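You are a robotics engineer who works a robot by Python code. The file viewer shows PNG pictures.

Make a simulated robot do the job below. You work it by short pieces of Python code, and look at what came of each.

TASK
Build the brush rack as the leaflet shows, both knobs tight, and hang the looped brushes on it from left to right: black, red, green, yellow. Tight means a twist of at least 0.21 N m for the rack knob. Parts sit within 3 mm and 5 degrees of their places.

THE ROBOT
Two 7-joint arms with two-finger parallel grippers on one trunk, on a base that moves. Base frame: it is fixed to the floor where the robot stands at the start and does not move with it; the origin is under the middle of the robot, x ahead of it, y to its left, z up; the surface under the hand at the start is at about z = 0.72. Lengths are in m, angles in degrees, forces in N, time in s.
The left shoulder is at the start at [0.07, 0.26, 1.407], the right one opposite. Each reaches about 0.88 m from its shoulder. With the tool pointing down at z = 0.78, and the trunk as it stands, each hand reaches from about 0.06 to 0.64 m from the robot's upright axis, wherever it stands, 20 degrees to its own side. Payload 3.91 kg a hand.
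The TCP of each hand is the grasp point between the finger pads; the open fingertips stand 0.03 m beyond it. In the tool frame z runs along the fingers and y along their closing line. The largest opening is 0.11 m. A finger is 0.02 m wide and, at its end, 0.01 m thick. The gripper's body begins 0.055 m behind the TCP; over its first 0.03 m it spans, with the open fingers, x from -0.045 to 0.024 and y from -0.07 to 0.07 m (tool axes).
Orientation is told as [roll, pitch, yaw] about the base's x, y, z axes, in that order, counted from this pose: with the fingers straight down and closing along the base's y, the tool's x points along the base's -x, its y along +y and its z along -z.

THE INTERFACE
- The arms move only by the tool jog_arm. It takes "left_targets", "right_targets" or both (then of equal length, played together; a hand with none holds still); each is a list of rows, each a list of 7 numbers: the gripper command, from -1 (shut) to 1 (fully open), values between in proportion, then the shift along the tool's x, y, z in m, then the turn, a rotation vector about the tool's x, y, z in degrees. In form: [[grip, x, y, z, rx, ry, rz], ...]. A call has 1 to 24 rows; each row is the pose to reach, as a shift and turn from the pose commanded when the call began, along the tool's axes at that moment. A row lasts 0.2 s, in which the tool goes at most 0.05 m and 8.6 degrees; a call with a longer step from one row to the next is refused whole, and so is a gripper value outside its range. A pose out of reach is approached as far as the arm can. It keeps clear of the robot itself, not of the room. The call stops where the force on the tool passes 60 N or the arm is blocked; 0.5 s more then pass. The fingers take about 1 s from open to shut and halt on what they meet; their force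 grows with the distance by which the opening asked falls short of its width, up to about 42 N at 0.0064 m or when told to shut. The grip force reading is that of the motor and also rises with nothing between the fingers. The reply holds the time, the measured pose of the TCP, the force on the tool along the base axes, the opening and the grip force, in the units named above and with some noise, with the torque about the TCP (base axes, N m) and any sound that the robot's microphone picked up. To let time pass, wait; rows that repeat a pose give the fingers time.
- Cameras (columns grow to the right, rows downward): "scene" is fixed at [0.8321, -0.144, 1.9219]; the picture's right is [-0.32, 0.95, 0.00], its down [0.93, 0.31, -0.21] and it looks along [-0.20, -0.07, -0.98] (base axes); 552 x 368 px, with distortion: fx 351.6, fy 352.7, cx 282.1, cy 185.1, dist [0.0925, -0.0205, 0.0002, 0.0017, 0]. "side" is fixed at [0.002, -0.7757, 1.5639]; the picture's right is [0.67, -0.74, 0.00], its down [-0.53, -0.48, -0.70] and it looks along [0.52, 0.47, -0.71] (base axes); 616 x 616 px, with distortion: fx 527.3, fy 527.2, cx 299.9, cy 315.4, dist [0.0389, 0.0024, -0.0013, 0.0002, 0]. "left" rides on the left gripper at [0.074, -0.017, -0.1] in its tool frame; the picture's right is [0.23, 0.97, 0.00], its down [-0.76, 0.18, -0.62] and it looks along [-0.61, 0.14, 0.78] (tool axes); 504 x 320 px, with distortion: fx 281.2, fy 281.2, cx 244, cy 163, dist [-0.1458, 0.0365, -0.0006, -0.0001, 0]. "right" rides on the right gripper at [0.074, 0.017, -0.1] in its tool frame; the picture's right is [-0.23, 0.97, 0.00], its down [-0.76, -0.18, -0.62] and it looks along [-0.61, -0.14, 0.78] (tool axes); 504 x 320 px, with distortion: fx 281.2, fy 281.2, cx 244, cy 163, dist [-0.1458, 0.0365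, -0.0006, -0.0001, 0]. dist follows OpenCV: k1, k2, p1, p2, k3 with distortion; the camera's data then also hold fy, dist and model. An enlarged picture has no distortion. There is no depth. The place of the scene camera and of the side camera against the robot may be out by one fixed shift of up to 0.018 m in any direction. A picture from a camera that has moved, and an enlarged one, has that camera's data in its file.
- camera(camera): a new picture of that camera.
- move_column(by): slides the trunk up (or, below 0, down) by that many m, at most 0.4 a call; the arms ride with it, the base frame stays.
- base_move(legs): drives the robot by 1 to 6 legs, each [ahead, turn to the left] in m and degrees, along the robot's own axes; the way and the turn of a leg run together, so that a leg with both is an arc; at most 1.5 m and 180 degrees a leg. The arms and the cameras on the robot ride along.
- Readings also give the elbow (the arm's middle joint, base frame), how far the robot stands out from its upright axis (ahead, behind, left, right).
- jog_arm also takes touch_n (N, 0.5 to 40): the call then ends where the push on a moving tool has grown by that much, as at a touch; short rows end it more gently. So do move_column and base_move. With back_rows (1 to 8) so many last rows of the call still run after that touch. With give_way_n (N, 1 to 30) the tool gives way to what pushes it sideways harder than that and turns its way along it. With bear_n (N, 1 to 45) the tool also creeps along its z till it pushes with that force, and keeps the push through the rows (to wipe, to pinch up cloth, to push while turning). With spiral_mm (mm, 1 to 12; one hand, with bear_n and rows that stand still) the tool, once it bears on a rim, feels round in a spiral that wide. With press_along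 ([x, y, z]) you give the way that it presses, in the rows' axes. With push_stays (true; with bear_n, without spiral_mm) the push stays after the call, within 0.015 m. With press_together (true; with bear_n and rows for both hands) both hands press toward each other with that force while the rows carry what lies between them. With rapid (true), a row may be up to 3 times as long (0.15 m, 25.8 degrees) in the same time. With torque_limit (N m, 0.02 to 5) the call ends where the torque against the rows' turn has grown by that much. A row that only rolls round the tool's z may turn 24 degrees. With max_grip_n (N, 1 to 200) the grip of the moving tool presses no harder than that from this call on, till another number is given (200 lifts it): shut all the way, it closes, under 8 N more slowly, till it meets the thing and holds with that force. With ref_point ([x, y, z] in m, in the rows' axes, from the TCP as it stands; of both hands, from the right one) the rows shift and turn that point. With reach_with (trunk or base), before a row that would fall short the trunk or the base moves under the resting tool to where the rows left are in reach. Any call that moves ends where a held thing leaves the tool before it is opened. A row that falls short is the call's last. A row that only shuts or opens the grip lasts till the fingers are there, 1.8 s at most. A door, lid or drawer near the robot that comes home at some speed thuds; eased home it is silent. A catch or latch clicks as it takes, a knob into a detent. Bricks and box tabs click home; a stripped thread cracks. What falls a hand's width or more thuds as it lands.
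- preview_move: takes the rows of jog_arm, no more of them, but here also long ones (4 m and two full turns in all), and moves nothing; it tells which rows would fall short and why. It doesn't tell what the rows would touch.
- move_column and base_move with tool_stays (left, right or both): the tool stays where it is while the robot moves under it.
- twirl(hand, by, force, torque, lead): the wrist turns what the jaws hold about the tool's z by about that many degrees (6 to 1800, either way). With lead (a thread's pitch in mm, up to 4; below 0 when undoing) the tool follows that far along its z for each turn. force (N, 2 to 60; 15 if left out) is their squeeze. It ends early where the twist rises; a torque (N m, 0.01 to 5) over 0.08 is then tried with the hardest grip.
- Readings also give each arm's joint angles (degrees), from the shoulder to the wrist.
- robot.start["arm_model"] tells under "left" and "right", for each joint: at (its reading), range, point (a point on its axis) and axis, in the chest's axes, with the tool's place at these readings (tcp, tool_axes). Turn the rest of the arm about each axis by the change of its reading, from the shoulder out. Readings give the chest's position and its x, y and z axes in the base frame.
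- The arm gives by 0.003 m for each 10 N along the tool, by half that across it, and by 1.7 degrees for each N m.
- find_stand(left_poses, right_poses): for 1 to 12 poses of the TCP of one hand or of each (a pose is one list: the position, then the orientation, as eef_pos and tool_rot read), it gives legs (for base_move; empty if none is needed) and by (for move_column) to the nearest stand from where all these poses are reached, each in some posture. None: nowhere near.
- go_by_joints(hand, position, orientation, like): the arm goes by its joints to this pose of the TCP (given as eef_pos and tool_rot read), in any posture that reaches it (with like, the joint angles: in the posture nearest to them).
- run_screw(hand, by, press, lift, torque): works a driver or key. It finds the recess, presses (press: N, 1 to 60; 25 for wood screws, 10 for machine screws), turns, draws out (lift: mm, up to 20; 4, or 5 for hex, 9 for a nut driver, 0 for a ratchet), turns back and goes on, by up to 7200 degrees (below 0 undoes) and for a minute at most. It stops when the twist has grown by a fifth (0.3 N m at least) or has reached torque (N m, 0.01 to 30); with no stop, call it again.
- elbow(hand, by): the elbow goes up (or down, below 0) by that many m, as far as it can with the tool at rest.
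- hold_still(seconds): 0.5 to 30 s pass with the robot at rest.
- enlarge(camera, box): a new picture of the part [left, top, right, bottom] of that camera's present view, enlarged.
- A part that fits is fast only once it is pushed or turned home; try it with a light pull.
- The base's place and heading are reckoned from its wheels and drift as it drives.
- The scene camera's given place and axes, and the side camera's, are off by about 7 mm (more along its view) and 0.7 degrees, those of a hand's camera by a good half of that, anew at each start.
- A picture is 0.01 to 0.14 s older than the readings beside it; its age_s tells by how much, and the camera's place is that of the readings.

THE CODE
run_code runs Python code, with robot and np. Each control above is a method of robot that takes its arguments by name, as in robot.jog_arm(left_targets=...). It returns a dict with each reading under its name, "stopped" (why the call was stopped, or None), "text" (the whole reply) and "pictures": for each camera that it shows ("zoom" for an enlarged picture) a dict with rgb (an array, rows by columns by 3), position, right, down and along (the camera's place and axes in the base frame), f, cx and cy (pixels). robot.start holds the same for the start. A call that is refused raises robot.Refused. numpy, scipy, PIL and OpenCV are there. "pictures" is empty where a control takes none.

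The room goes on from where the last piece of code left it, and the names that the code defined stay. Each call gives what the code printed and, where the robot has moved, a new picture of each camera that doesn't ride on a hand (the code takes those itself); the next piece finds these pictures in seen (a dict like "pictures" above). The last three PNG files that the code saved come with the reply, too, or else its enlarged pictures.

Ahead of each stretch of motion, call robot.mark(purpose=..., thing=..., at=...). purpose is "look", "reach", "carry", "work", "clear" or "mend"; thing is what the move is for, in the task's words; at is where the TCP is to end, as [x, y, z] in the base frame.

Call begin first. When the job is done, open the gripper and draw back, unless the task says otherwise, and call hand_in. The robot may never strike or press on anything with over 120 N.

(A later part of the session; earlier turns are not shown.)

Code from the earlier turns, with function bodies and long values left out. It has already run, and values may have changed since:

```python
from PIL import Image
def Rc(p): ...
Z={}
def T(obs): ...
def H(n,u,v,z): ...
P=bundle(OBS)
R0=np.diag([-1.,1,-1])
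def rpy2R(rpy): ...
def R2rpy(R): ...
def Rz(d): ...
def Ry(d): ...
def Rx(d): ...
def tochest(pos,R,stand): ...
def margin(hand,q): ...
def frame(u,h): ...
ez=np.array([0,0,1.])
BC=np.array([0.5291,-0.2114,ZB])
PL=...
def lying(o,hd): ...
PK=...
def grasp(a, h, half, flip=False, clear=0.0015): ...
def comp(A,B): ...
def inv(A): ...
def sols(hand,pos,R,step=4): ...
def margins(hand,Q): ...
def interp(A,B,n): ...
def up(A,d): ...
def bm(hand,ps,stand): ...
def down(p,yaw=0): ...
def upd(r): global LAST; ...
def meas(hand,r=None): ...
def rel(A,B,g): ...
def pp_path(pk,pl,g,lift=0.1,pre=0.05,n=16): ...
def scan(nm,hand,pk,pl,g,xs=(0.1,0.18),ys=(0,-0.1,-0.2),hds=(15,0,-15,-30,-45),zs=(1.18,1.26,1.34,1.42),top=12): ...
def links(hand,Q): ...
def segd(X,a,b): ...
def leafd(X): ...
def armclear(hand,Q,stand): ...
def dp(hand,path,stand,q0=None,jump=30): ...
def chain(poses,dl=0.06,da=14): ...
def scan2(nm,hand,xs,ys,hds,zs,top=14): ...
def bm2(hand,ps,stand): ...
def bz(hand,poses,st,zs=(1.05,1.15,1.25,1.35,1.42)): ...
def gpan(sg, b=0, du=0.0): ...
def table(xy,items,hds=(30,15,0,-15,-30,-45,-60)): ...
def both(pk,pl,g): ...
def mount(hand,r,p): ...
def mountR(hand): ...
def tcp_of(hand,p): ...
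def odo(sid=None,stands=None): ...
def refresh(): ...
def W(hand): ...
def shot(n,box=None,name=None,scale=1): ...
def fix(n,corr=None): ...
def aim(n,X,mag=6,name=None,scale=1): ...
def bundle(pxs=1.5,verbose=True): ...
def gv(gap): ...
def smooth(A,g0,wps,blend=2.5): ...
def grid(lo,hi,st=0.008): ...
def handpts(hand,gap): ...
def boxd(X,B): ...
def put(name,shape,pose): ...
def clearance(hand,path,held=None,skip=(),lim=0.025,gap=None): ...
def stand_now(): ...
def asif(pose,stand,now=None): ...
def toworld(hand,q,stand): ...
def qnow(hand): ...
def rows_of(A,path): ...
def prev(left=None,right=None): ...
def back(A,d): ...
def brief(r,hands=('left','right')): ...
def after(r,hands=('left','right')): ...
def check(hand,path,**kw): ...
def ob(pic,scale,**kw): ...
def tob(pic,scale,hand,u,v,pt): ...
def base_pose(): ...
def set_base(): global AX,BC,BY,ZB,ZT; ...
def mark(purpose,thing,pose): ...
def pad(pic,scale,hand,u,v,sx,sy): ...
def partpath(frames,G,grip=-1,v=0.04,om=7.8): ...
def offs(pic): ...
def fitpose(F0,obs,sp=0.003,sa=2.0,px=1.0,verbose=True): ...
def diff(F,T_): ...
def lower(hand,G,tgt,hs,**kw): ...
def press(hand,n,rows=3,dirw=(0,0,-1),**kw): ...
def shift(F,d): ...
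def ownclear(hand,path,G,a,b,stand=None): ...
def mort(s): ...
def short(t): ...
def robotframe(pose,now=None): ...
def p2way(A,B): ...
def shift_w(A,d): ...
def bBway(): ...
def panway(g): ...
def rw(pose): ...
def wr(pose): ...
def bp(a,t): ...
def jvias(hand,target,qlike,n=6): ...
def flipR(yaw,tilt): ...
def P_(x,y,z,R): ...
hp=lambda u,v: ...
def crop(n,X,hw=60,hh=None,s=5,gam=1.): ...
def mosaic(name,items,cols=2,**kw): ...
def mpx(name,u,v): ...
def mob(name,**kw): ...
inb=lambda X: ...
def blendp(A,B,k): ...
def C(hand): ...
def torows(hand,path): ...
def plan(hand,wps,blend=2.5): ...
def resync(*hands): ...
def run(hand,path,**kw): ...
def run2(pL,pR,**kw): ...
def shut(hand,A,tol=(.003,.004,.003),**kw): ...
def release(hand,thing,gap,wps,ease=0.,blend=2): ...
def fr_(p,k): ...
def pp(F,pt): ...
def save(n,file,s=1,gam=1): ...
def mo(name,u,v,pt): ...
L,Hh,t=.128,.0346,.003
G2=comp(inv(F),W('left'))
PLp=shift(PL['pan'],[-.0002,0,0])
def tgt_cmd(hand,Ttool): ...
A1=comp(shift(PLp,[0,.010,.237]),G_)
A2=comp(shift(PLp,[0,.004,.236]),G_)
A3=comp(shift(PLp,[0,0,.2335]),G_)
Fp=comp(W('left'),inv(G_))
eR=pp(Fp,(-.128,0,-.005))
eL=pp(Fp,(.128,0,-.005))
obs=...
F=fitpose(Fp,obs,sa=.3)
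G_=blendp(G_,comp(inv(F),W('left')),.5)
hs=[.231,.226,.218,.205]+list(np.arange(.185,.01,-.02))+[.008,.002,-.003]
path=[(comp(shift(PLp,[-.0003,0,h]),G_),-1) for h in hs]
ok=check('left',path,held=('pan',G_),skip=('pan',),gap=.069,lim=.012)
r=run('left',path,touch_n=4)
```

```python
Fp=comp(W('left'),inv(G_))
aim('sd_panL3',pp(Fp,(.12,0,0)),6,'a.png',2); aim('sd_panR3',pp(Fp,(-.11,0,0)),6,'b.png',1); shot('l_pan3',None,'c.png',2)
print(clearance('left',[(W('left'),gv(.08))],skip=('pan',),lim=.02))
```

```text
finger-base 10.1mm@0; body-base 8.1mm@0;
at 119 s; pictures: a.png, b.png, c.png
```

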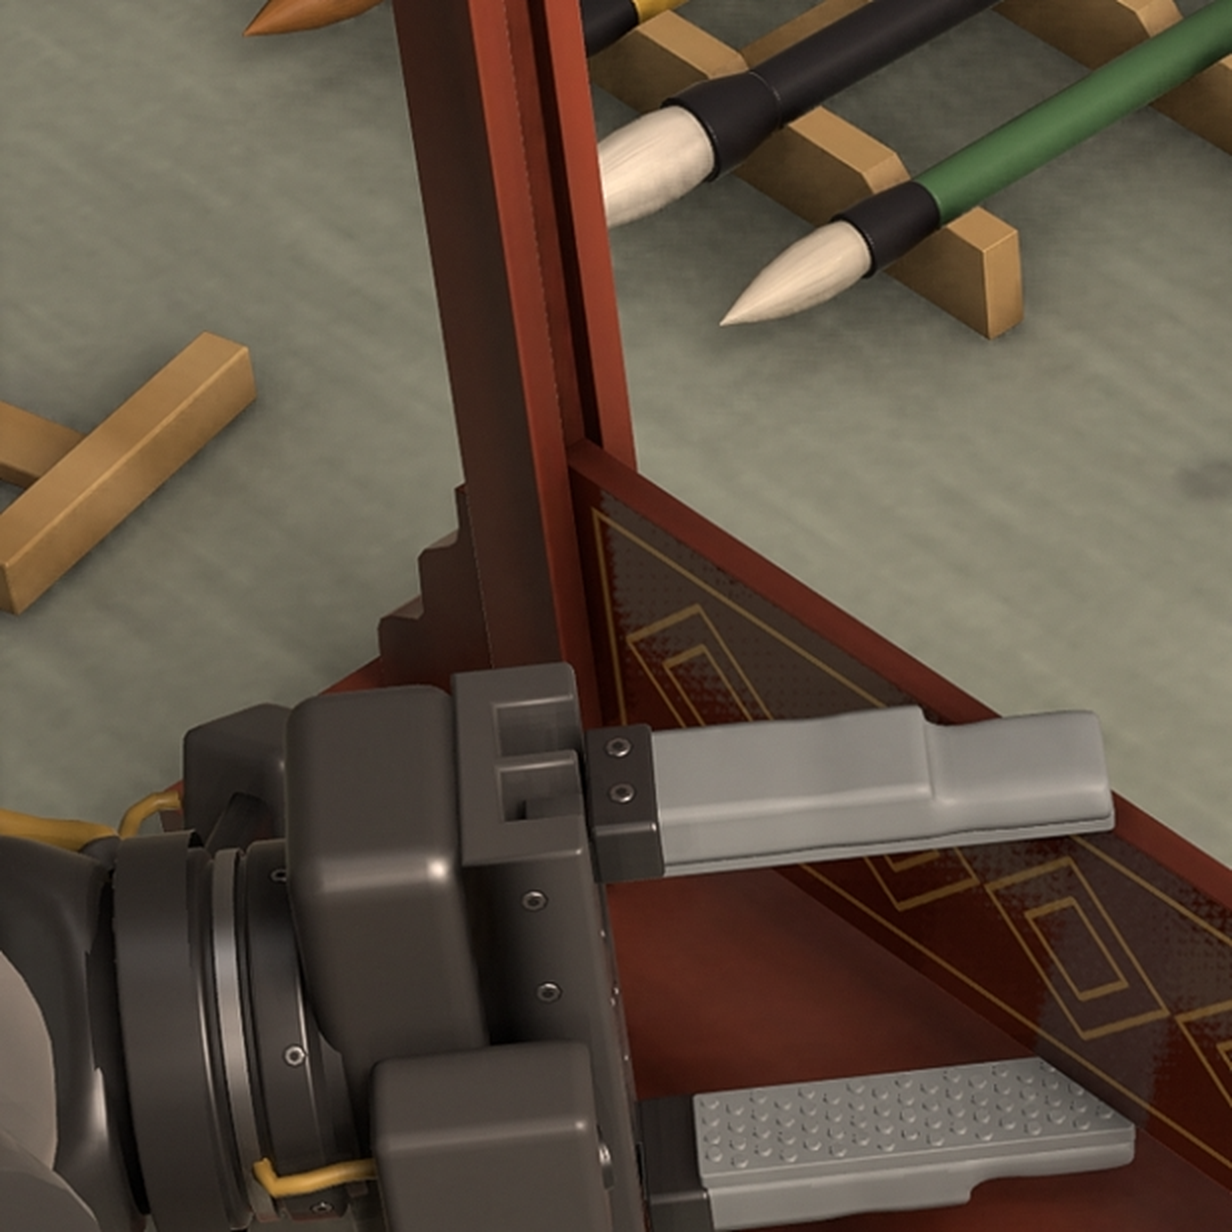

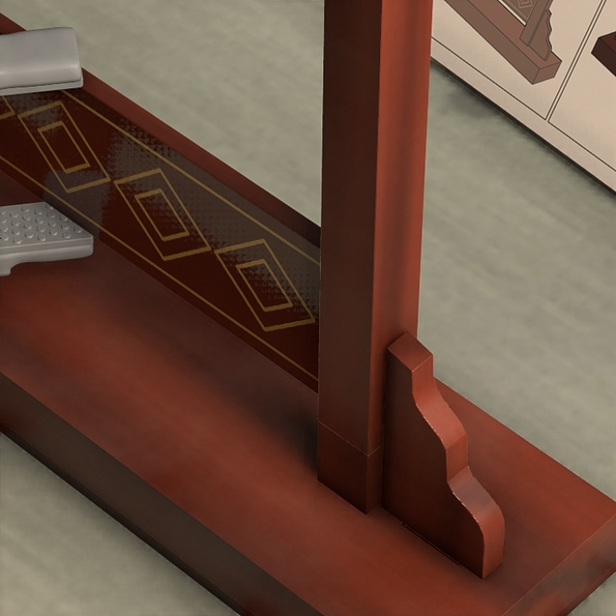

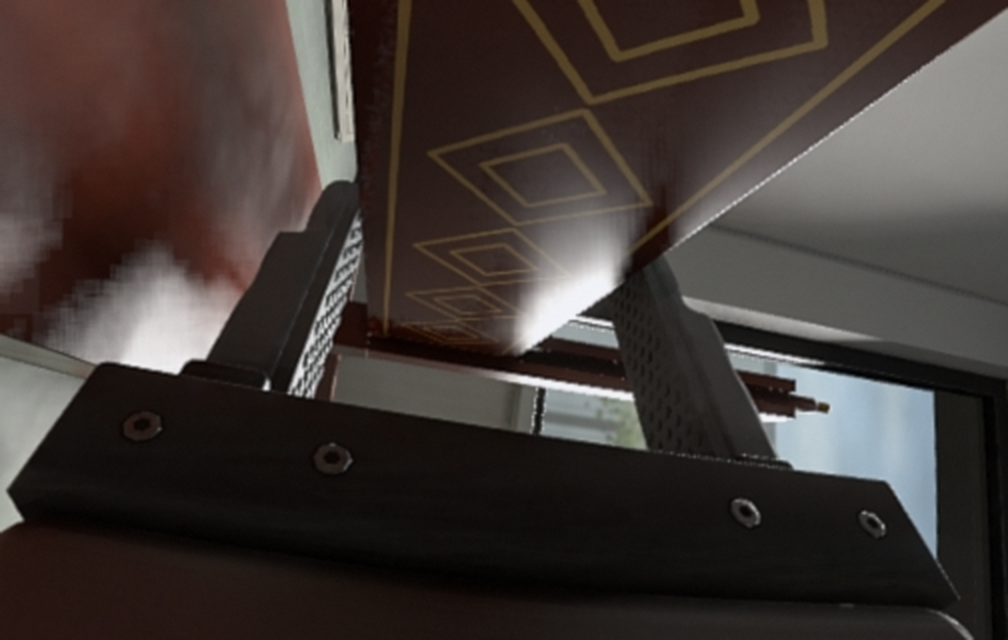

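```python
def gbar(a,flip=False,u=0.):
    # tool in bar frame: closing along t, leaning along u (tool z = down + a toward +u)
    c,s=np.cos(np.radians(a)),np.sin(np.radians(a)); z=np.array([s,0,-c]); x=np.array([c,0,s])*(-1 if flip else 1); R=np.array([x,np.cross(z,x),z]).T
    h=.002+.01*abs(s)+.03*c
    return np.array([u,0,.0115])-z*(h-.0115)/c,R
st=stand_now()
for a in (0,15,25,35,45):
    for fl in (0,1):
        g=gbar(a,fl); pk,pl=both('bar','bar',g)
        print(a,fl,np.round(R2rpy(pk[1])),[ (z,bm2('right',pk,st[:3]+(z,)),bm2('right',up(pl,.04),st[:3]+(z,)),bm2('right',pl,st[:3]+(z,))) for z in (1.15,1.243,1.33)])
KR=np.array([0.8995,-0.637,.7525]); KL=np.array([0.899,0.303,.7525])
SR=np.r_[P['tR_stud'][:2],1.075]; SL=np.r_[P['tL_stud'][:2],1.075]
def bestyaw(hand,p,stand,yaws=range(-180,180,90)): return max(bm2(hand,down(p,y),stand) for y in yaws)
import time; t0=time.time()
for x in (.16,.2,.24):
  for y in (-.2,-.16,-.12):
    for hd in (-5,0,5):
        pk=max((min(bestyaw('right',KR,(x,y,hd,z),(0,180)),bestyaw('left',KL,(x,y,hd,z),(0,180))),z) for z in (1.0,1.08,1.15))
        if pk[0]<0: continue
        pl=max((min(bestyaw('right',SR,(x,y,hd,z),(0,180)),bestyaw('left',SL,(x,y,hd,z),(0,180))),z) for z in (1.3,1.42))
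        print(x,y,hd,pk,pl)
print(time.time()-t0)
```

```text
0 0 [  0.   0. 178.] [(1.15, 26, 22, 14), (1.243, -1, 20, 21), (1.33, -1, 18, 15)]
0 1 [ 0.  0. -2.] [(1.15, 26, 22, 14), (1.243, -1, 20, 21), (1.33, -1, 18, 15)]
15 0 [  0.  15. 178.] [(1.15, 35, 27, 27), (1.243, 37, 25, 16), (1.33, -1, 26, 25)]
15 1 [  0. -15.  -2.] [(1.15, 35, 27, 27), (1.243, 38, 25, 16), (1.33, -1, 26, 25)]
25 0 [  0.  25. 178.] [(1.15, 44, 25, 20), (1.243, 45, 24, 24), (1.33, -1, 24, 25)]
25 1 [  0. -25.  -2.] [(1.15, 44, 25, 20), (1.243, 46, 24, 24), (1.33, -1, 24, 25)]
35 0 [  0.  35. 178.] [(1.15, 54, 26, 24), (1.243, 55, 23, 24), (1.33, 26, 25, 28)]
35 1 [  0. -35.  -2.] [(1.15, 54, 26, 24), (1.243, 55, 23, 24), (1.33, 26, 25, 28)]
45 0 [  0.  45. 178.] [(1.15, 66, 25, 24), (1.243, 59, 24, 25), (1.33, 30, 27, 30)]
45 1 [  0. -45.  -2.] [(1.15, 66, 25, 24), (1.243, 59, 24, 25), (1.33, 30, 27, 30)]
0.2 -0.2 -5 (16, 1.08) (-1, 1.42)
0.2 -0.2 0 (17, 1.08) (-1, 1.42)
0.2 -0.16 -5 (13, 1.0) (0, 1.3)
0.2 -0.16 0 (21, 1.08) (3, 1.42)
0.2 -0.16 5 (13, 1.0) (-1, 1.42)
0.2 -0.12 0 (15, 1.0) (2, 1.42)
0.2 -0.12 5 (21, 1.08) (-1, 1.42)
0.24 -0.2 -5 (26, 1.15) (0, 1.42)
0.24 -0.2 0 (25, 1.15) (0, 1.42)
0.24 -0.2 5 (21, 1.08) (-1, 1.42)
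0.24 -0.16 -5 (20, 1.15) (1, 1.42)
0.24 -0.16 0 (26, 1.15) (-1, 1.42)
0.24 -0.16 5 (23, 1.15) (-1, 1.42)
0.24 -0.12 -5 (21, 1.08) (-1, 1.42)
0.24 -0.12 0 (24, 1.15) (-1, 1.42)
0.24 -0.12 5 (25, 1.15) (-1, 1.42)
0.7715740203857422
at 119 s; pictures: none, as the robot has not moved
```

```python
PEG={c:pp(PL['bar'],(u,.030,.0115)) for c,u in dict(black=.093,red=.031,green=-.031,yellow=-.093).items()}
BRE={'green':(0.870,0.023),'black':(0.888,0.072),'yellow':(0.867,0.123),'red':(0.885,0.1725)}
def gbrush(d,roll,tilt=0):
    # brush frame: origin at handle end, x toward loop, z up when lying. tool rolled about x, tilted about y
    R=Rx(roll)@Ry(tilt)@R0; return np.array([-d,0,0])-R[:,2]*.02,R
def brush_poses(c,g):
    Fk=(np.r_[BRE[c],.74],Rz(-2.5)); Fh=(PEG[c]-[0,0,.02],Rz(-1.85)@Ry(-90))
    return comp(Fk,g),comp(Fh,g)
g=gbrush(.06,-25); a,b=brush_poses('black',g); print(np.round(a[0],3),np.round(a[1][:,2],2),np.round(b[0],3),np.round(b[1][:,2],2))
res=[]; t0=time.time()
for x in (.0,.04,.08,.12):
  for y in (-.24,-.16,-.08,0):
    for hd in (-30,-20,-10,0,10):
      for z in (1.15,1.22,1.29,1.36):
        st=(x,y,hd,z)
        for d in (.05,.10):
          for roll in (-15,-30):
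            g=gbrush(d,roll); m=99
            for c in ('red','yellow','black','green'):
                a,b=brush_poses(c,g); m=min(m,bm2('left',a,st))
                if m<5: break
                m=min(m,bm2('left',b,st),bm2('left',back(b,.04),st))
                if m<5: break
            if m>=5: res.append((m,st,d,roll))
res.sort(reverse=True); print(time.time()-t0)
for m,st,d,roll in res[:25]:
    kn=[(z,bestyaw('left',SL,st[:3]+(z,),(0,180)),bestyaw('right',SR,st[:3]+(z,),(0,180))) for z in (st[3],1.42)]
    print(m,st,d,roll,kn)
```

```text
[0.828 0.083 0.758] [-0.02 -0.42 -0.91] [ 0.482 -0.108  0.946] [ 0.89 -0.45 -0.  ]
4.034459114074707
20 (0.08, -0.08, -20, 1.29) 0.1 -30 [(1.29, 17, 20), (1.42, 12, 24)]
20 (0.08, -0.08, -30, 1.29) 0.1 -30 [(1.29, -1, 20), (1.42, -1, 19)]
20 (0.08, -0.16, -30, 1.29) 0.1 -30 [(1.29, -1, 12), (1.42, -1, 11)]
19 (0.12, -0.16, -20, 1.29) 0.1 -30 [(1.29, 1, 22), (1.42, -1, 23)]
18 (0.12, -0.08, -20, 1.29) 0.1 -30 [(1.29, -1, 23), (1.42, 11, 18)]
17 (0.12, -0.08, -30, 1.36) 0.1 -30 [(1.36, 3, 21), (1.42, -1, 21)]
17 (0.04, -0.16, -30, 1.29) 0.1 -15 [(1.29, -1, 8), (1.42, -1, 7)]
17 (0.0, 0, -30, 1.22) 0.1 -30 [(1.22, 17, 14), (1.42, 18, 14)]
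16 (0.12, -0.08, -10, 1.29) 0.1 -30 [(1.29, 21, 6), (1.42, 20, 20)]
15 (0.08, -0.08, -10, 1.22) 0.1 -30 [(1.22, 27, 21), (1.42, 21, 19)]
15 (0.04, 0, -30, 1.29) 0.1 -30 [(1.29, 22, 20), (1.42, 17, 21)]
14 (0.04, 0, -30, 1.22) 0.1 -30 [(1.22, 20, 21), (1.42, 17, 21)]
13 (0.12, -0.08, -10, 1.22) 0.1 -30 [(1.22, 21, 5), (1.42, 20, 20)]
13 (0.08, 0, -30, 1.29) 0.1 -30 [(1.29, 19, 22), (1.42, 16, 22)]
12 (0.12, -0.08, 0, 1.22) 0.1 -30 [(1.22, 22, -1), (1.42, 16, -1)]
12 (0.08, 0, -30, 1.29) 0.05 -30 [(1.29, 19, 22), (1.42, 16, 22)]
12 (0.0, -0.08, -30, 1.22) 0.1 -15 [(1.22, 19, 8), (1.42, 18, 8)]
11 (0.12, 0, -30, 1.29) 0.1 -30 [(1.29, -1, 23), (1.42, 20, 24)]
11 (0.08, 0, -30, 1.36) 0.1 -30 [(1.36, 11, 20), (1.42, 16, 22)]
11 (0.04, 0, -20, 1.22) 0.1 -30 [(1.22, 23, 20), (1.42, 24, 23)]
11 (0.04, -0.08, -30, 1.29) 0.1 -15 [(1.29, -1, 16), (1.42, 18, 14)]
10 (0.12, 0, -30, 1.29) 0.05 -30 [(1.29, -1, 23), (1.42, 20, 24)]
10 (0.12, 0, -30, 1.22) 0.1 -30 [(1.22, -1, 24), (1.42, 20, 24)]
10 (0.12, -0.08, -20, 1.29) 0.05 -30 [(1.29, -1, 23), (1.42, 11, 18)]
10 (0.12, -0.08, -30, 1.29) 0.1 -30 [(1.29, 1, 23), (1.42, -1, 21)]
at 119 s; pictures: none, as the robot has not moved
```

```python
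S2=(.22,-.16,0,1.11)
for h,K in (('left',KL),('right',KR)):
    for y in (-60,-30,0,30,60,180):
        Q=sols(h,*tochest(*down(K,y),S2)); m=np.minimum(margins(h,Q),armclear(h,Q,S2)*1500); o=np.argsort(-m)[:1]
        print(h,y,np.round(m[o]),np.round(Q[o]))
w=C('left'); b1=back(w,.07)
hovL=rw(robotframe((np.array([.45,.42,.98]),rpy2R([0,-25,0]))))
print(hovL[0])
b2=(b1[0]+[-.03,.09,.04],rpy2R([60,-10,-100]))
for name,wps in dict(a=[(back(w,.03),gv(.08),.02),(b1,gv(.08),.035),(b2,gv(.08),.045,8),(hovL,gv(.08),.048,8.3)]).items():
    path=smooth(w,gv(.08),wps,2.5); put('pan','pan',PL['pan']); check('left',path,lim=.04)
```

```text
left -60 [24.] [[  64.   12.    6.   26.   47.  -90. -120.]]
left -30 [24.] [[ 62.  21.  11.  27. -45. -91.  -8.]]
left 0 [24.] [[ 64.  12.   6.  26.  47. -90. -60.]]
left 30 [24.] [[ 62.  21.  11.  27. -45. -91.  52.]]
left 60 [24.] [[ 64.  12.   6.  26.  47. -90.   0.]]
left 180 [24.] [[ 64.  12.   6.  26.  47. -90. 120.]]
right -60 [24.] [[ 62.  21.  11.  26. -40. -90.  76.]]
right -30 [24.] [[ 61.  21.  12.  28. -38. -91.  44.]]
right 0 [24.] [[ 62.  21.  11.  26. -40. -90.  16.]]
right 30 [24.] [[ 61.  21.  12.  28. -38. -91. -16.]]
right 60 [24.] [[ 62.  21.  11.  26. -40. -90. -44.]]
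right 180 [22.] [[ 62.  14.   6.  29.  37. -92. 128.]]
[0.468  0.3765 0.98  ]
22 rows, max step 0.039 m 8.4 deg (rv 8.5)
 preview: left hand would fall short: row 13, 14, 15, 16, 17, 18, 19, 20, 21, 22 (row 13: the arm would meet the robot's body; short by 0.028 m and 6.0 degrees; another posture of the arm reaches the last pose; with reach_with the robot looks for a place from which the rows are in reach)
 clearance: finger-base 10.1mm@1; finger-pan 4.6mm@0; body-base 8.8mm@0; cam-base 26.6mm@0; cam-p2 30.4mm@0; cam-bB 37.1mm@0; cam-pan 39.4mm@0; wrist-table 38.1mm@0;
at 119 s; pictures: scene, side
```

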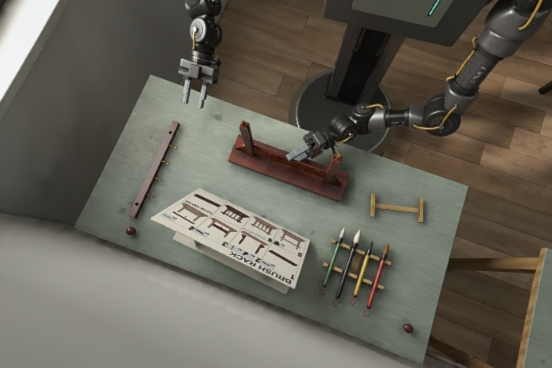

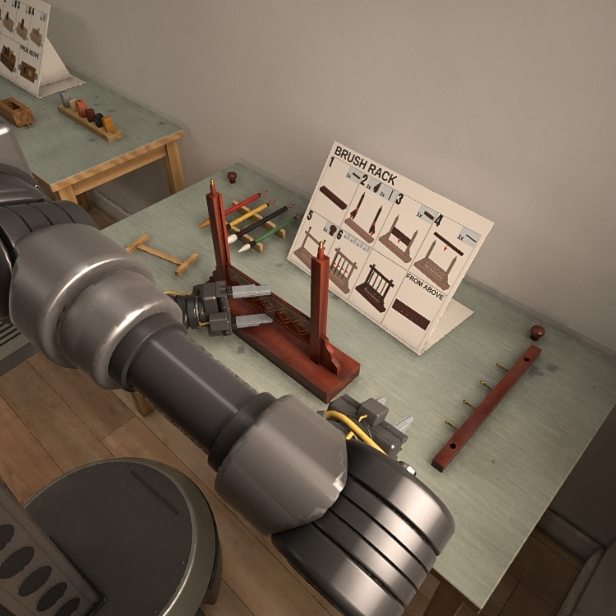

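```python
Q=sols('left',*tochest(*down(KL,-60),S2),step=10); m=np.minimum(margins('left',Q),armclear('left',Q,S2)*1500)
for q,mm in zip(Q,m):
    if mm>3 and q[2]<20: print(np.round(q),int(mm))
for yaw in (-90,-60):
  for pit in (-30,0):
    for pos in ([.50,.36,.95],[.45,.30,.92]):
        hovL=rw(robotframe((np.array(pos),rpy2R([0,pit,yaw]))))
        b2=(b1[0]+[.0,.12,.05],rpy2R([60,-15,-120]))
        wps=[(back(w,.03),gv(.08),.02),(b1,gv(.08),.035),(b2,gv(.08),.045,8),(hovL,gv(.08),.048,8.3)]
        path=smooth(w,gv(.08),wps,2.5); print(yaw,pit,pos,len(path),short(robot.preview_move(left_targets=torows('left',path))['text']),clearance('left',path[3:],lim=.03))
```

```text
[  65.   12.    7.   23.   48.  -88. -122.] 21
[  60.   13.    4.   32.   39.  -94. -112.] 20
[  57.   14.    5.   38.   28.  -97. -102.] 17
[ 56.  14.   7.  41.  16. -98. -92.] 16
[ 55.  15.  10.  43.   4. -99. -82.] 16
[ 55.  16.  12.  42.  -8. -99. -72.] 16
[ 56.  16.  14.  40. -20. -98. -62.] 16
[ 57.  18.  15.  37. -31. -97. -52.] 18
[ 60.  20.  13.  30. -42. -93. -42.] 21
[ 66.  23.   5.  19. -51. -84. -32.] 16
-90 -30 [0.5, 0.36, 0.95] 17 OK finger-base 17.9mm@0; finger-p2 20.5mm@3;
-90 -30 [0.45, 0.3, 0.92] 16 OK finger-base 18.2mm@0; finger-p2 20.1mm@3;
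-90 0 [0.5, 0.36, 0.95] 17 OK finger-base 18.2mm@0; finger-p2 20.1mm@3;
-90 0 [0.45, 0.3, 0.92] 17 OK finger-base 18.2mm@0; finger-p2 20.2mm@3;
-60 -30 [0.5, 0.36, 0.95] 18 OK finger-base 17.5mm@0; finger-p2 21.3mm@3;
-60 -30 [0.45, 0.3, 0.92] 18 OK finger-base 17.5mm@0; finger-p2 21.3mm@3;
-60 0 [0.5, 0.36, 0.95] 19 OK finger-base 17.9mm@0; finger-p2 20.5mm@3;
-60 0 [0.45, 0.3, 0.92] 19 OK finger-base 17.9mm@0; finger-p2 20.5mm@3;
at 119 s; pictures: scene, side
```

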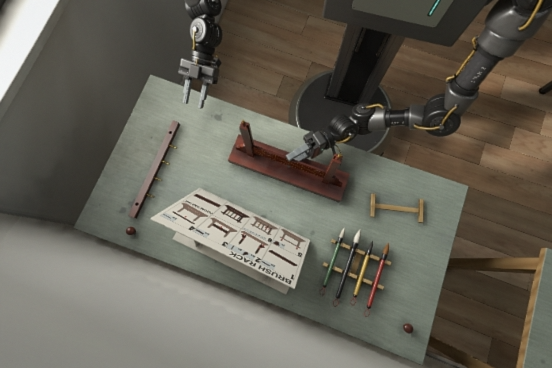

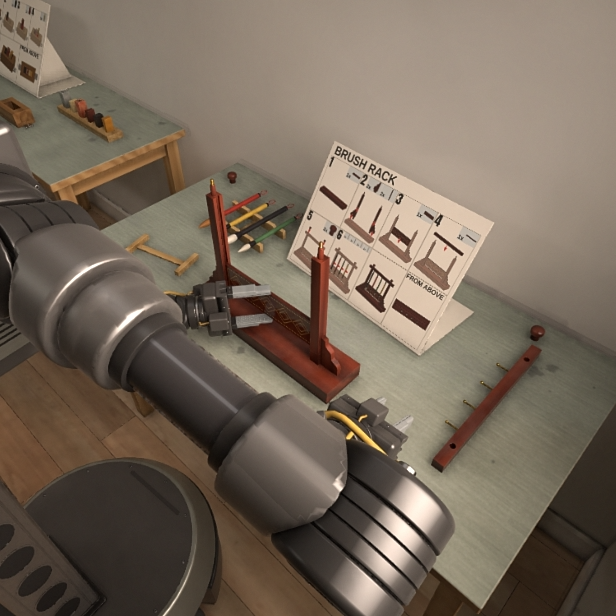

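```python
opts={}
for yaw in (-90,-60,-30):
  for pit in (-30,0):
    for pos in ([.50,.36,.98],[.56,.36,1.0]):
        hovL=rw(robotframe((np.array(pos),rpy2R([0,pit,yaw]))))
        b2=(b1[0]+[-.01,.12,.05],rpy2R([60,-15,-120]))
        wps=[(back(w,.03),gv(.08),.02),(back(w,.075),gv(.08),.035),(b2,gv(.08),.045,8),(hovL,gv(.08),.048,8.3)]
        path=smooth(w,gv(.08),wps,2.5); opts[(yaw,pit,pos[0])]=path
        ps=[wr(p[0]) for p in path]
        print(yaw,pit,pos,len(path),[short(prev(left=ps+[asif(up(down(KL,y2),.06),S2),asif(down(KL,y2),S2)])) for y2 in (yaw,)])
```

```text
-90 -30 [0.5, 0.36, 0.98] 18 ['l r20 joint 3 at its end 0.06m 0.0d']
-90 -30 [0.56, 0.36, 1.0] 18 ['l r20 joint 3 at its end 0.06m 0.0d']
-90 0 [0.5, 0.36, 0.98] 18 ['l r20 joint 3 at its end 0.06m 0.0d']
-90 0 [0.56, 0.36, 1.0] 18 ['l r20 joint 3 at its end 0.06m 0.0d']
-60 -30 [0.5, 0.36, 0.98] 18 ['l r20 joint 3 at its end 0.06m 0.0d']
-60 -30 [0.56, 0.36, 1.0] 18 ['l r20 joint 3 at its end 0.06m 0.0d']
-60 0 [0.5, 0.36, 0.98] 19 ['l r20,21 joint 3 at its end 0.004m 0.0d']
-60 0 [0.56, 0.36, 1.0] 19 ['l r21 joint 3 at its end 0.06m 0.0d']
-30 -30 [0.5, 0.36, 0.98] 20 ['l r22 joint 3 at its end 0.06m 0.0d']
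-30 -30 [0.56, 0.36, 1.0] 20 ['l r22 joint 3 at its end 0.04m 0.0d']
-30 0 [0.5, 0.36, 0.98] 22 ['l r23,24 joint 3 at its end 0.004m 0.0d']
-30 0 [0.56, 0.36, 1.0] 22 ['l r24 joint 3 at its end 0.051m 0.0d']
at 119 s; pictures: scene, side
```

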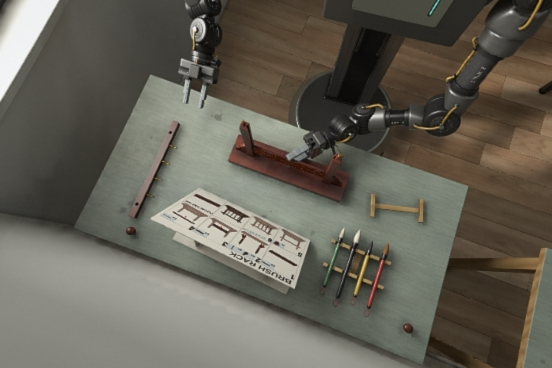

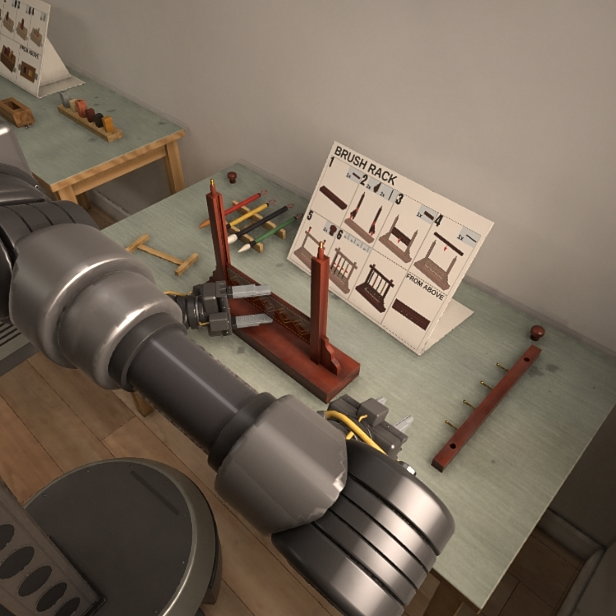

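```python
for S in ((.25,-.16,0,1.15),(.26,-.16,0,1.2),(.28,-.16,0,1.22)):
    Q=sols('left',*tochest(*down(KL,-60),S),step=12); m=np.minimum(margins('left',Q),armclear('left',Q,S)*1500)
    print(S,[(np.round(q).astype(int).tolist(),int(mm)) for q,mm in zip(Q,m) if mm>3])
    for k in ((-60,0,.5),(-60,-30,.56),(-30,-30,.56)):
        ps=[wr(p[0]) for p in opts[k]]; print('  ',k,short(prev(left=ps+[asif(up(down(KL,k[0]),.06),S),asif(down(KL,k[0]),S)])))
st=stand_now()
Qb=sols('left',*tochest(*wr(back(w,.075)),st),step=2); qb=Qb[np.argmin(np.linalg.norm(Qb-qnow('left'),axis=1))]; print(np.round(qb))
for q1 in ([35,12,0,80,0,-75,-60],[45,15,0,65,0,-80,-60],[35,20,-10,85,-20,-60,-40]):
    q1=np.array(q1,float); vs=[rw(toworld('left',qb+(q1-qb)*k/6,st)) for k in range(1,7)]
    wps=[(back(w,.03),gv(.08),.02),(back(w,.075),gv(.08),.035)]+[(v,gv(.08),.048,8.3) for v in vs]
    path=smooth(w,gv(.08),wps,2.5); ps=[wr(p[0]) for p in path]
    print(q1,np.round(vs[-1][0],3),np.round(R2rpy(vs[-1][1])),len(path),short(prev(left=ps[-22:]+[asif(up(down(KL,0),.06),S2),asif(down(KL,0),S2)])),clearance('left',path[3:],lim=.03))
```

```text
(0.25, -0.16, 0, 1.15) [([60, 10, 11, 27, 62, -85, -136], 22), ([54, 12, 5, 37, 51, -94, -124], 21), ([51, 13, 5, 44, 39, -97, -112], 17), ([48, 14, 7, 48, 25, -99, -100], 16), ([47, 14, 10, 51, 11, -99, -88], 15), ([47, 14, 14, 51, -4, -100, -76], 15), ([47, 15, 17, 50, -19, -99, -64], 15), ([49, 16, 19, 46, -33, -98, -52], 16), ([51, 18, 19, 40, -46, -96, -40], 19), ([55, 21, 14, 32, -57, -90, -28], 25), ([63, 25, -4, 18, -66, -74, -16], 16), ([83, 24, -128, 27, -62, 32, 44], 18), ([87, 25, -139, 37, -51, 36, 56], 8), ([85, 14, 136, 32, 57, 33, 152], 10), ([81, 17, 132, 18, 66, 32, 164], 8)]
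   (-60, 0, 0.5) OK
   (-60, -30, 0.56) OK
   (-30, -30, 0.56) OK
(0.26, -0.16, 0, 1.2) [([60, 9, 24, 20, 57, -70, -136], 17), ([53, 10, 14, 32, 48, -83, -124], 29), ([49, 11, 11, 39, 36, -89, -112], 26), ([46, 12, 11, 44, 24, -91, -100], 23), ([45, 13, 13, 46, 10, -92, -88], 22), ([44, 14, 14, 47, -4, -93, -76], 22), ([45, 16, 16, 45, -18, -92, -64], 23), ([46, 17, 16, 41, -31, -90, -52], 25), ([49, 20, 13, 35, -44, -86, -40], 29), ([54, 23, 4, 26, -54, -77, -28], 23), ([76, 21, -130, 20, -57, 35, 44], 17), ([80, 24, -138, 32, -48, 35, 56], 9), ([78, 16, 140, 26, 54, 34, 152], 6)]
   (-60, 0, 0.5) OK
   (-60, -30, 0.56) OK
   (-30, -30, 0.56) OK
(0.28, -0.16, 0, 1.22) [([60, 8, 35, 20, 65, -61, -148], 18), ([52, 9, 19, 31, 58, -78, -136], 26), ([47, 10, 13, 39, 48, -86, -124], 29), ([44, 11, 11, 45, 36, -90, -112], 25), ([42, 12, 12, 49, 23, -92, -100], 23), ([40, 13, 14, 51, 9, -93, -88], 22), ([40, 14, 16, 51, -5, -93, -76], 22), ([40, 15, 18, 50, -19, -92, -64], 22), ([42, 17, 18, 46, -32, -91, -52], 24), ([44, 19, 16, 41, -45, -87, -40], 27), ([47, 22, 9, 34, -55, -81, -28], 28), ([54, 26, -6, 24, -63, -67, -16], 20), ([72, 25, -107, 20, -65, 16, 32], 18), ([75, 27, -119, 31, -58, 22, 44], 26), ([79, 28, -133, 39, -48, 28, 56], 14), ([81, 12, 143, 41, 45, 29, 140], 3), ([78, 12, 132, 34, 55, 24, 152], 14), ([74, 13, 122, 24, 63, 18, 164], 8)]
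   (-60, 0, 0.5) OK
   (-60, -30, 0.56) OK
   (-30, -30, 0.56) OK
[ 22.  11. -97.  89.  51.  -7. -66.]
[ 35.  12.   0.  80.   0. -75. -60.] [0.739 0.367 0.92 ] [ 41. -10. -57.] 19 OK finger-base 11.5mm@0; finger-pan -2.9mm@2; body-base 23.0mm@2; finger-p2 -8.6mm@3; finger-bB -4.5mm@3; body-p2 -7.1mm@4; body-bB -3.8mm@4; body-pan 10.0mm@3; wrist-p2 27.7mm@4;
[ 45.  15.   0.  65.   0. -80. -60.] [0.755 0.419 0.927] [ 32.  -5. -51.] 21 OK finger-base 10.6mm@0; finger-pan 0.7mm@2; body-base 16.2mm@2; finger-p2 -10.0mm@3; finger-bB -4.1mm@3; body-p2 -9.0mm@4; body-bB -4.2mm@4; body-pan 8.0mm@4; wrist-bB 27.8mm@5;
[ 35.  20. -10.  85. -20. -60. -40.] [0.764 0.319 0.963] [ 56. -10. -74.] 19 OK finger-base 10.7mm@0; finger-pan -1.5mm@3; body-base 18.2mm@2; finger-p2 -9.2mm@3; body-p2 -9.1mm@4; finger-bB -4.0mm@3; body-bB -4.1mm@4; body-pan 5.4mm@4;
at 119 s; pictures: scene, side
```

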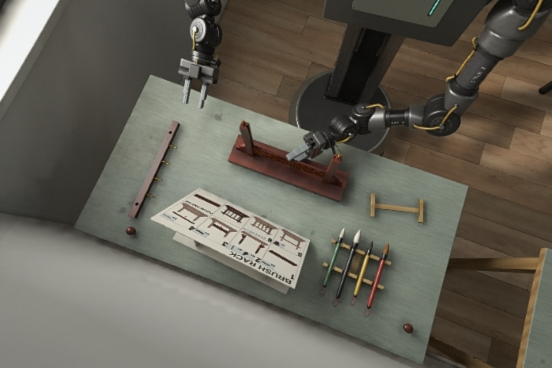

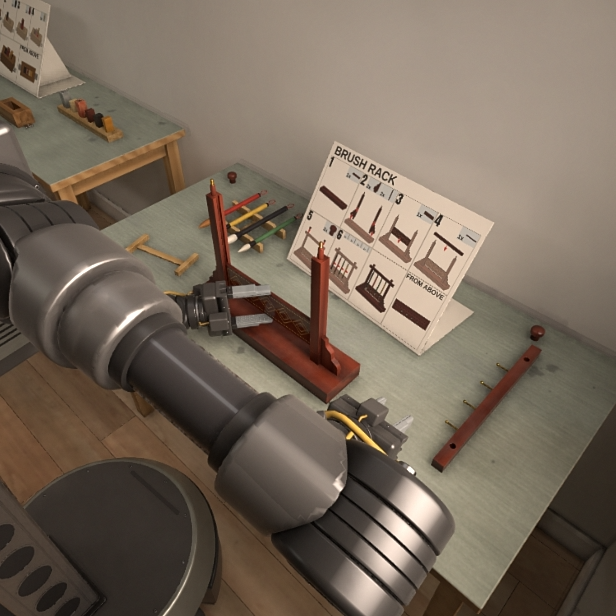

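```python
path=[(w,gv(.08))]+opts[(-60,-30,.5)]
assert check('left',path,lim=.03)
mark('clear','panel',path[-1][0]); r=run('left',path)
aim('sd_rack',BC+[0,0,.14],2.4,'a.png',2)
```

```text
19 rows, max step 0.045 m 8.1 deg (rv 8.2)
 preview: every row is in reach
 clearance: finger-base 10.1mm@0; finger-pan 4.6mm@0; body-base 8.1mm@0; cam-base 26.5mm@0; cam-p2 27.3mm@0; finger-p2 28.6mm@8;
t=123.2 stopped=None
 left pos [0.5228, 0.32, 0.984] rot [-0.3, -29.5, -57.0] F [0.8, -0.2, -0.7] T [-0.01, 0.02, 0.03] gap 0.0801 gf 0.1 q [90.7, 68.6, -97.1, 110.7, -55.5, 7.2, 73.3] 
 stand [0.0402, -0.0682, 3.4] 1.2458 {"left joints allow a turn about the tool's z of": [250.0, -100.0]}
 off target mm [1.7 0.8 4. ]
at 123 s; pictures: scene, side, a.png
```

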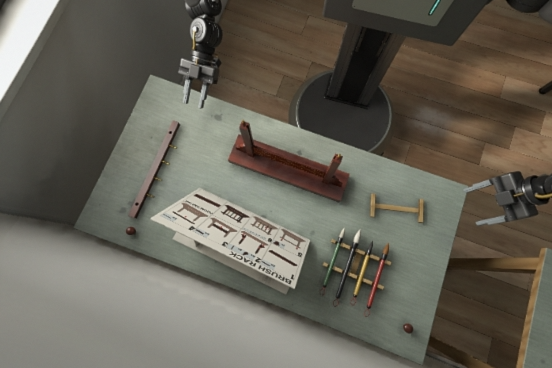

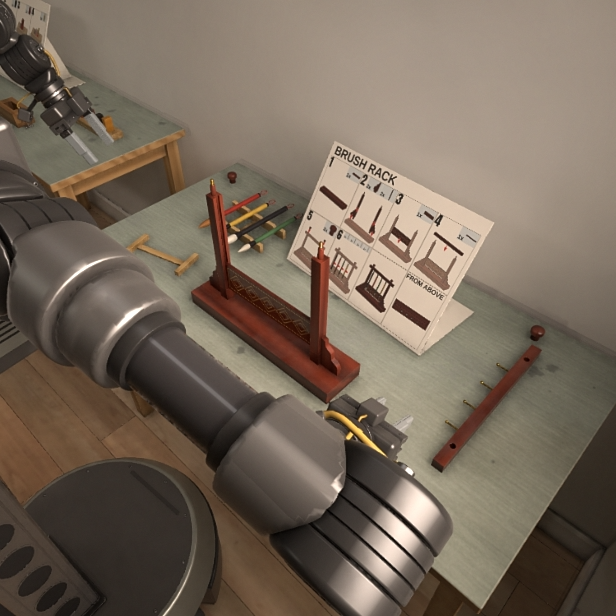

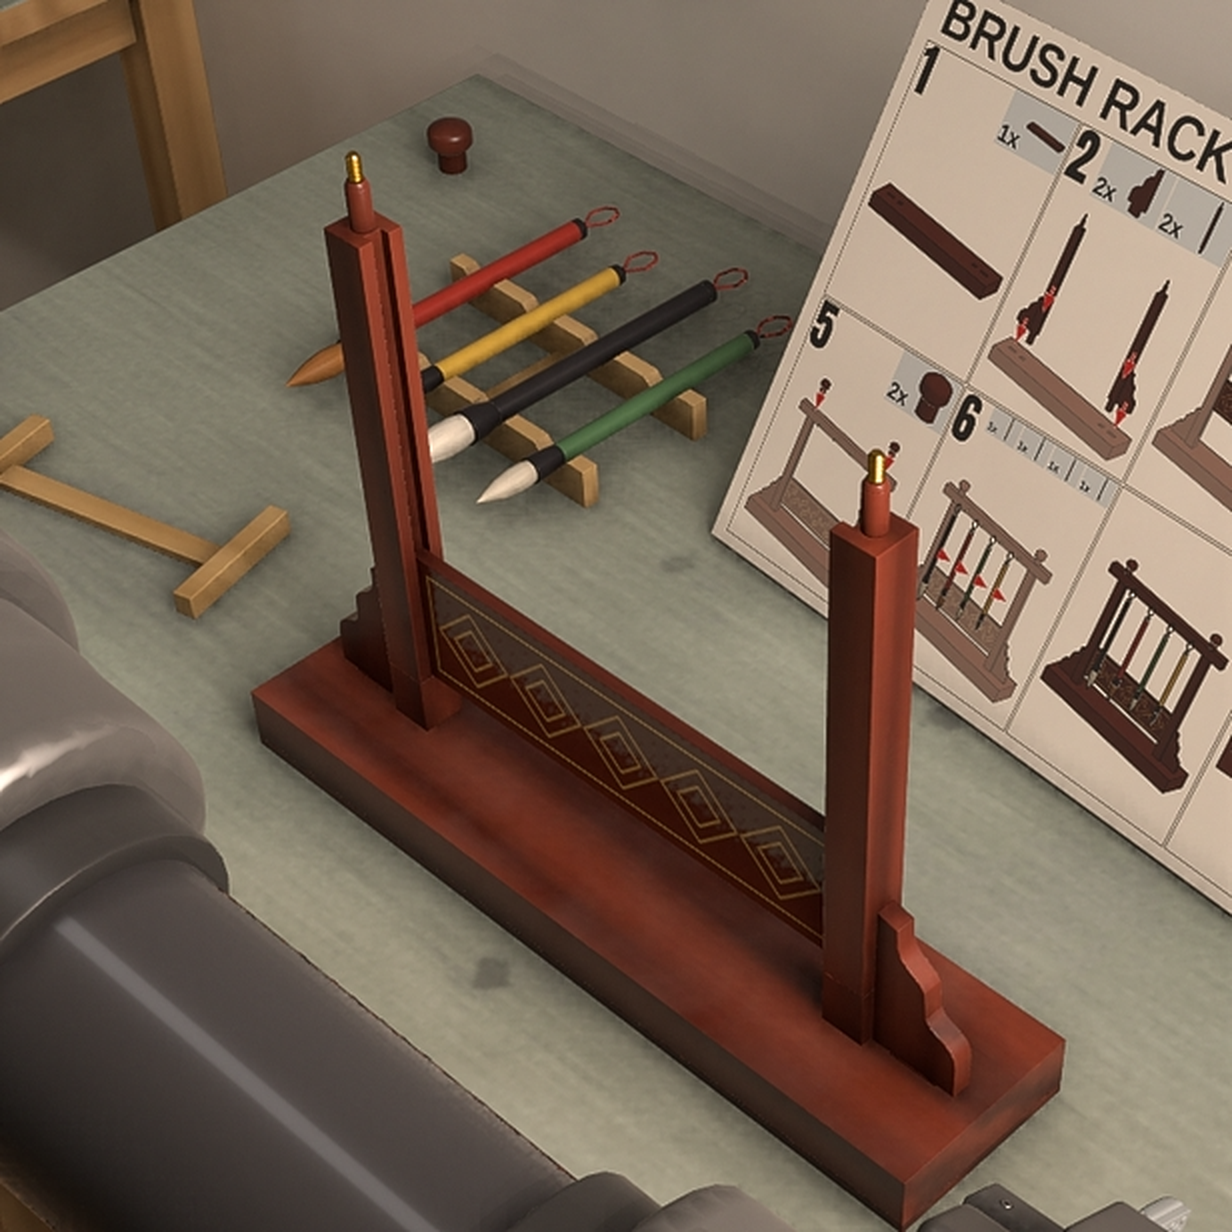

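```python
Fb=PK['bar']
aim('sd_seat',pp(PL['pan'],(.124,0,-.03)),6); aim('sd_barA',pp(Fb,(-.10,.01,.012)),6); aim('sd_barB',pp(Fb,(.10,.01,.012)),6); aim('sc_barA',pp(Fb,(-.1,.01,.012)),6); aim('sc_barB',pp(Fb,(.1,.01,.012)),6)
mosaic('a.png',[('sd_seat',pp(PL['pan'],(.124,0,-.03)))],cols=1,hw=100,s=4,gam=.6)
M=Image.new('RGB',(1232,616+368))
for i,n in enumerate(('sd_barA','sd_barB')): M.paste(Image.fromarray(Z[n]['rgb']),(616*i,0))
for i,n in enumerate(('sc_barA','sc_barB')): M.paste(Image.fromarray(Z[n]['rgb']),(616*i,616))
M.save('b.png')
```

```text
at 123 s; pictures: a.png, b.png
```

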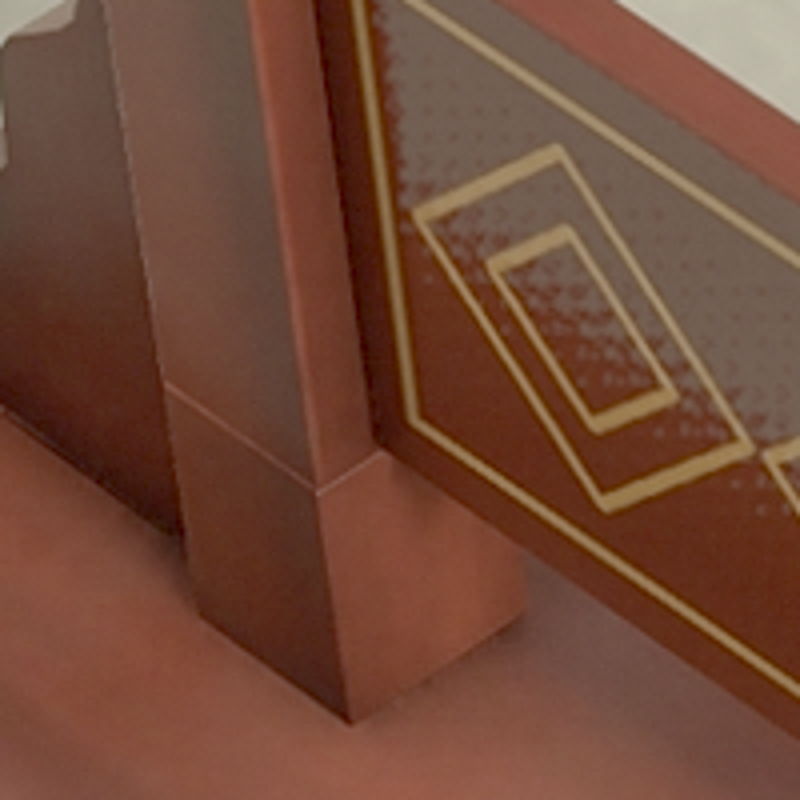

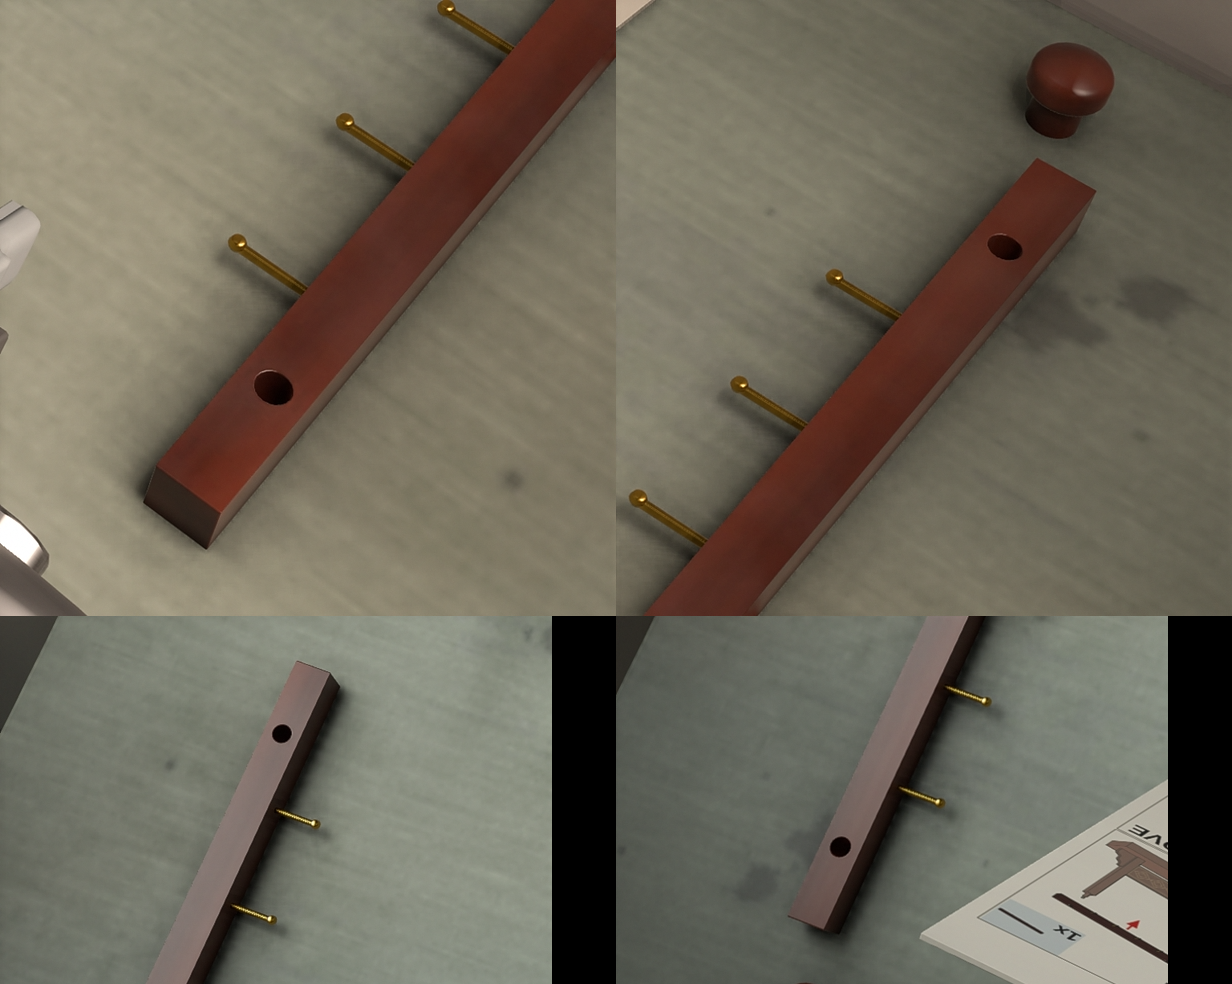

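```python
pts=dict(hA=[('sd_barA',273.5,387),('sc_barA',282,117.5)],hB=[('sd_barB',389,247),('sc_barB',224.5,231)],
 cAp=[('sd_barA',159,465),('sc_barA',330,56)],cAm=[('sd_barA',220,512),('sc_barA',297,45)],cBm=[('sd_barB',480,190),('sc_barB',172,300)],
 b1=[('sd_barA',237,242),('sc_barA',316,208)],b2=[('sd_barA',345,122),('sc_barA',273,303)],b3=[('sd_barB',123,384),('sc_barB',371,86)],b4=[('sd_barB',218,277),('sc_barB',324,186)])
XB={}
for k,o in pts.items():
    X,e=T(o)[:2]; XB[k]=X; print(k,np.round(X,4),np.round(Fb[1].T@(X-Fb[0])*1000,1),np.round(e,4))
ax=XB['hB']-XB['hA']; print(np.linalg.norm(ax)); ax[2]=0; ax/=np.linalg.norm(ax)
c=(XB['hA']+XB['hB'])/2; PK['bar']=(np.r_[c[:2],c[2]-.0225],frame(ax,ez)); put('bar','bar',PK['bar']); print(PK['bar'])
gB=gbar(22,1); pk,pl=both('bar','bar',gB); print(np.round(pk[0],4),np.round(R2rpy(pk[1]),1),np.round(pl[0],4),np.round(R2rpy(pl[1]),1))
path=plan('right',[(back(pk,.075),gv(.05),.045,7),(back(pk,.03),gv(.05),.03)],2.5); path=[(p,gv(.05)) for p,g in path]
check('right',path,lim=.03)
ps=[wr(p[0]) for p in path]
print(short(prev(right=ps+[wr(pk),wr(up(pk,.1)),wr((pk[0]+[-.1,.12,.3],Rz(35)@pk[1])),wr(up(pl,.05)),wr(pl),wr(back(pl,.06))])))
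```

```text
hA [ 0.5389 -0.6428  0.7424] [-137.6    1.6   23.6] [0.0001 0.0001]
hB [ 0.8084 -0.6521  0.7424] [132.    1.4  23.6] [0. 0.]
cAp [ 0.4947 -0.6309  0.7423] [-182.2   12.    23.5] [0.0005 0.0005]
cAm [ 0.4941 -0.6519  0.7416] [-182.1   -9.    22.8] [0.0002 0.0002]
cBm [ 0.8527 -0.6641  0.7424] [176.7  -9.2  23.6] [0.0001 0.0001]
b1 [ 0.582  -0.607   0.7326] [-95.8  38.8  13.8] [0.0002 0.0002]
b2 [ 0.6434 -0.6092  0.7327] [-34.3  38.6  13.9] [0.0004 0.0004]
b3 [ 0.7059 -0.6113  0.7322] [28.3 38.7 13.4] [0.0002 0.0002]
b4 [ 0.7672 -0.6136  0.733 ] [89.6 38.4 14.2] [0. 0.]
0.26963504439366315
(array([ 0.6737, -0.6474,  0.7199]), array([[ 0.9994,  0.0345,  0.    ],
       [-0.0345,  0.9994,  0.    ],
       [ 0.    , -0.    ,  1.    ]]))
[ 0.6648 -0.6471  0.7535] [ -0. -22.  -2.] [ 0.5265 -0.2195  1.0477] [  0.  -22.   88.2]
10 rows, max step 0.039 m 6.4 deg (rv 6.4)
 preview: every row is in reach
 clearance: finger-bar 13.8mm@9;
OK
at 123 s; pictures: scene, side
```

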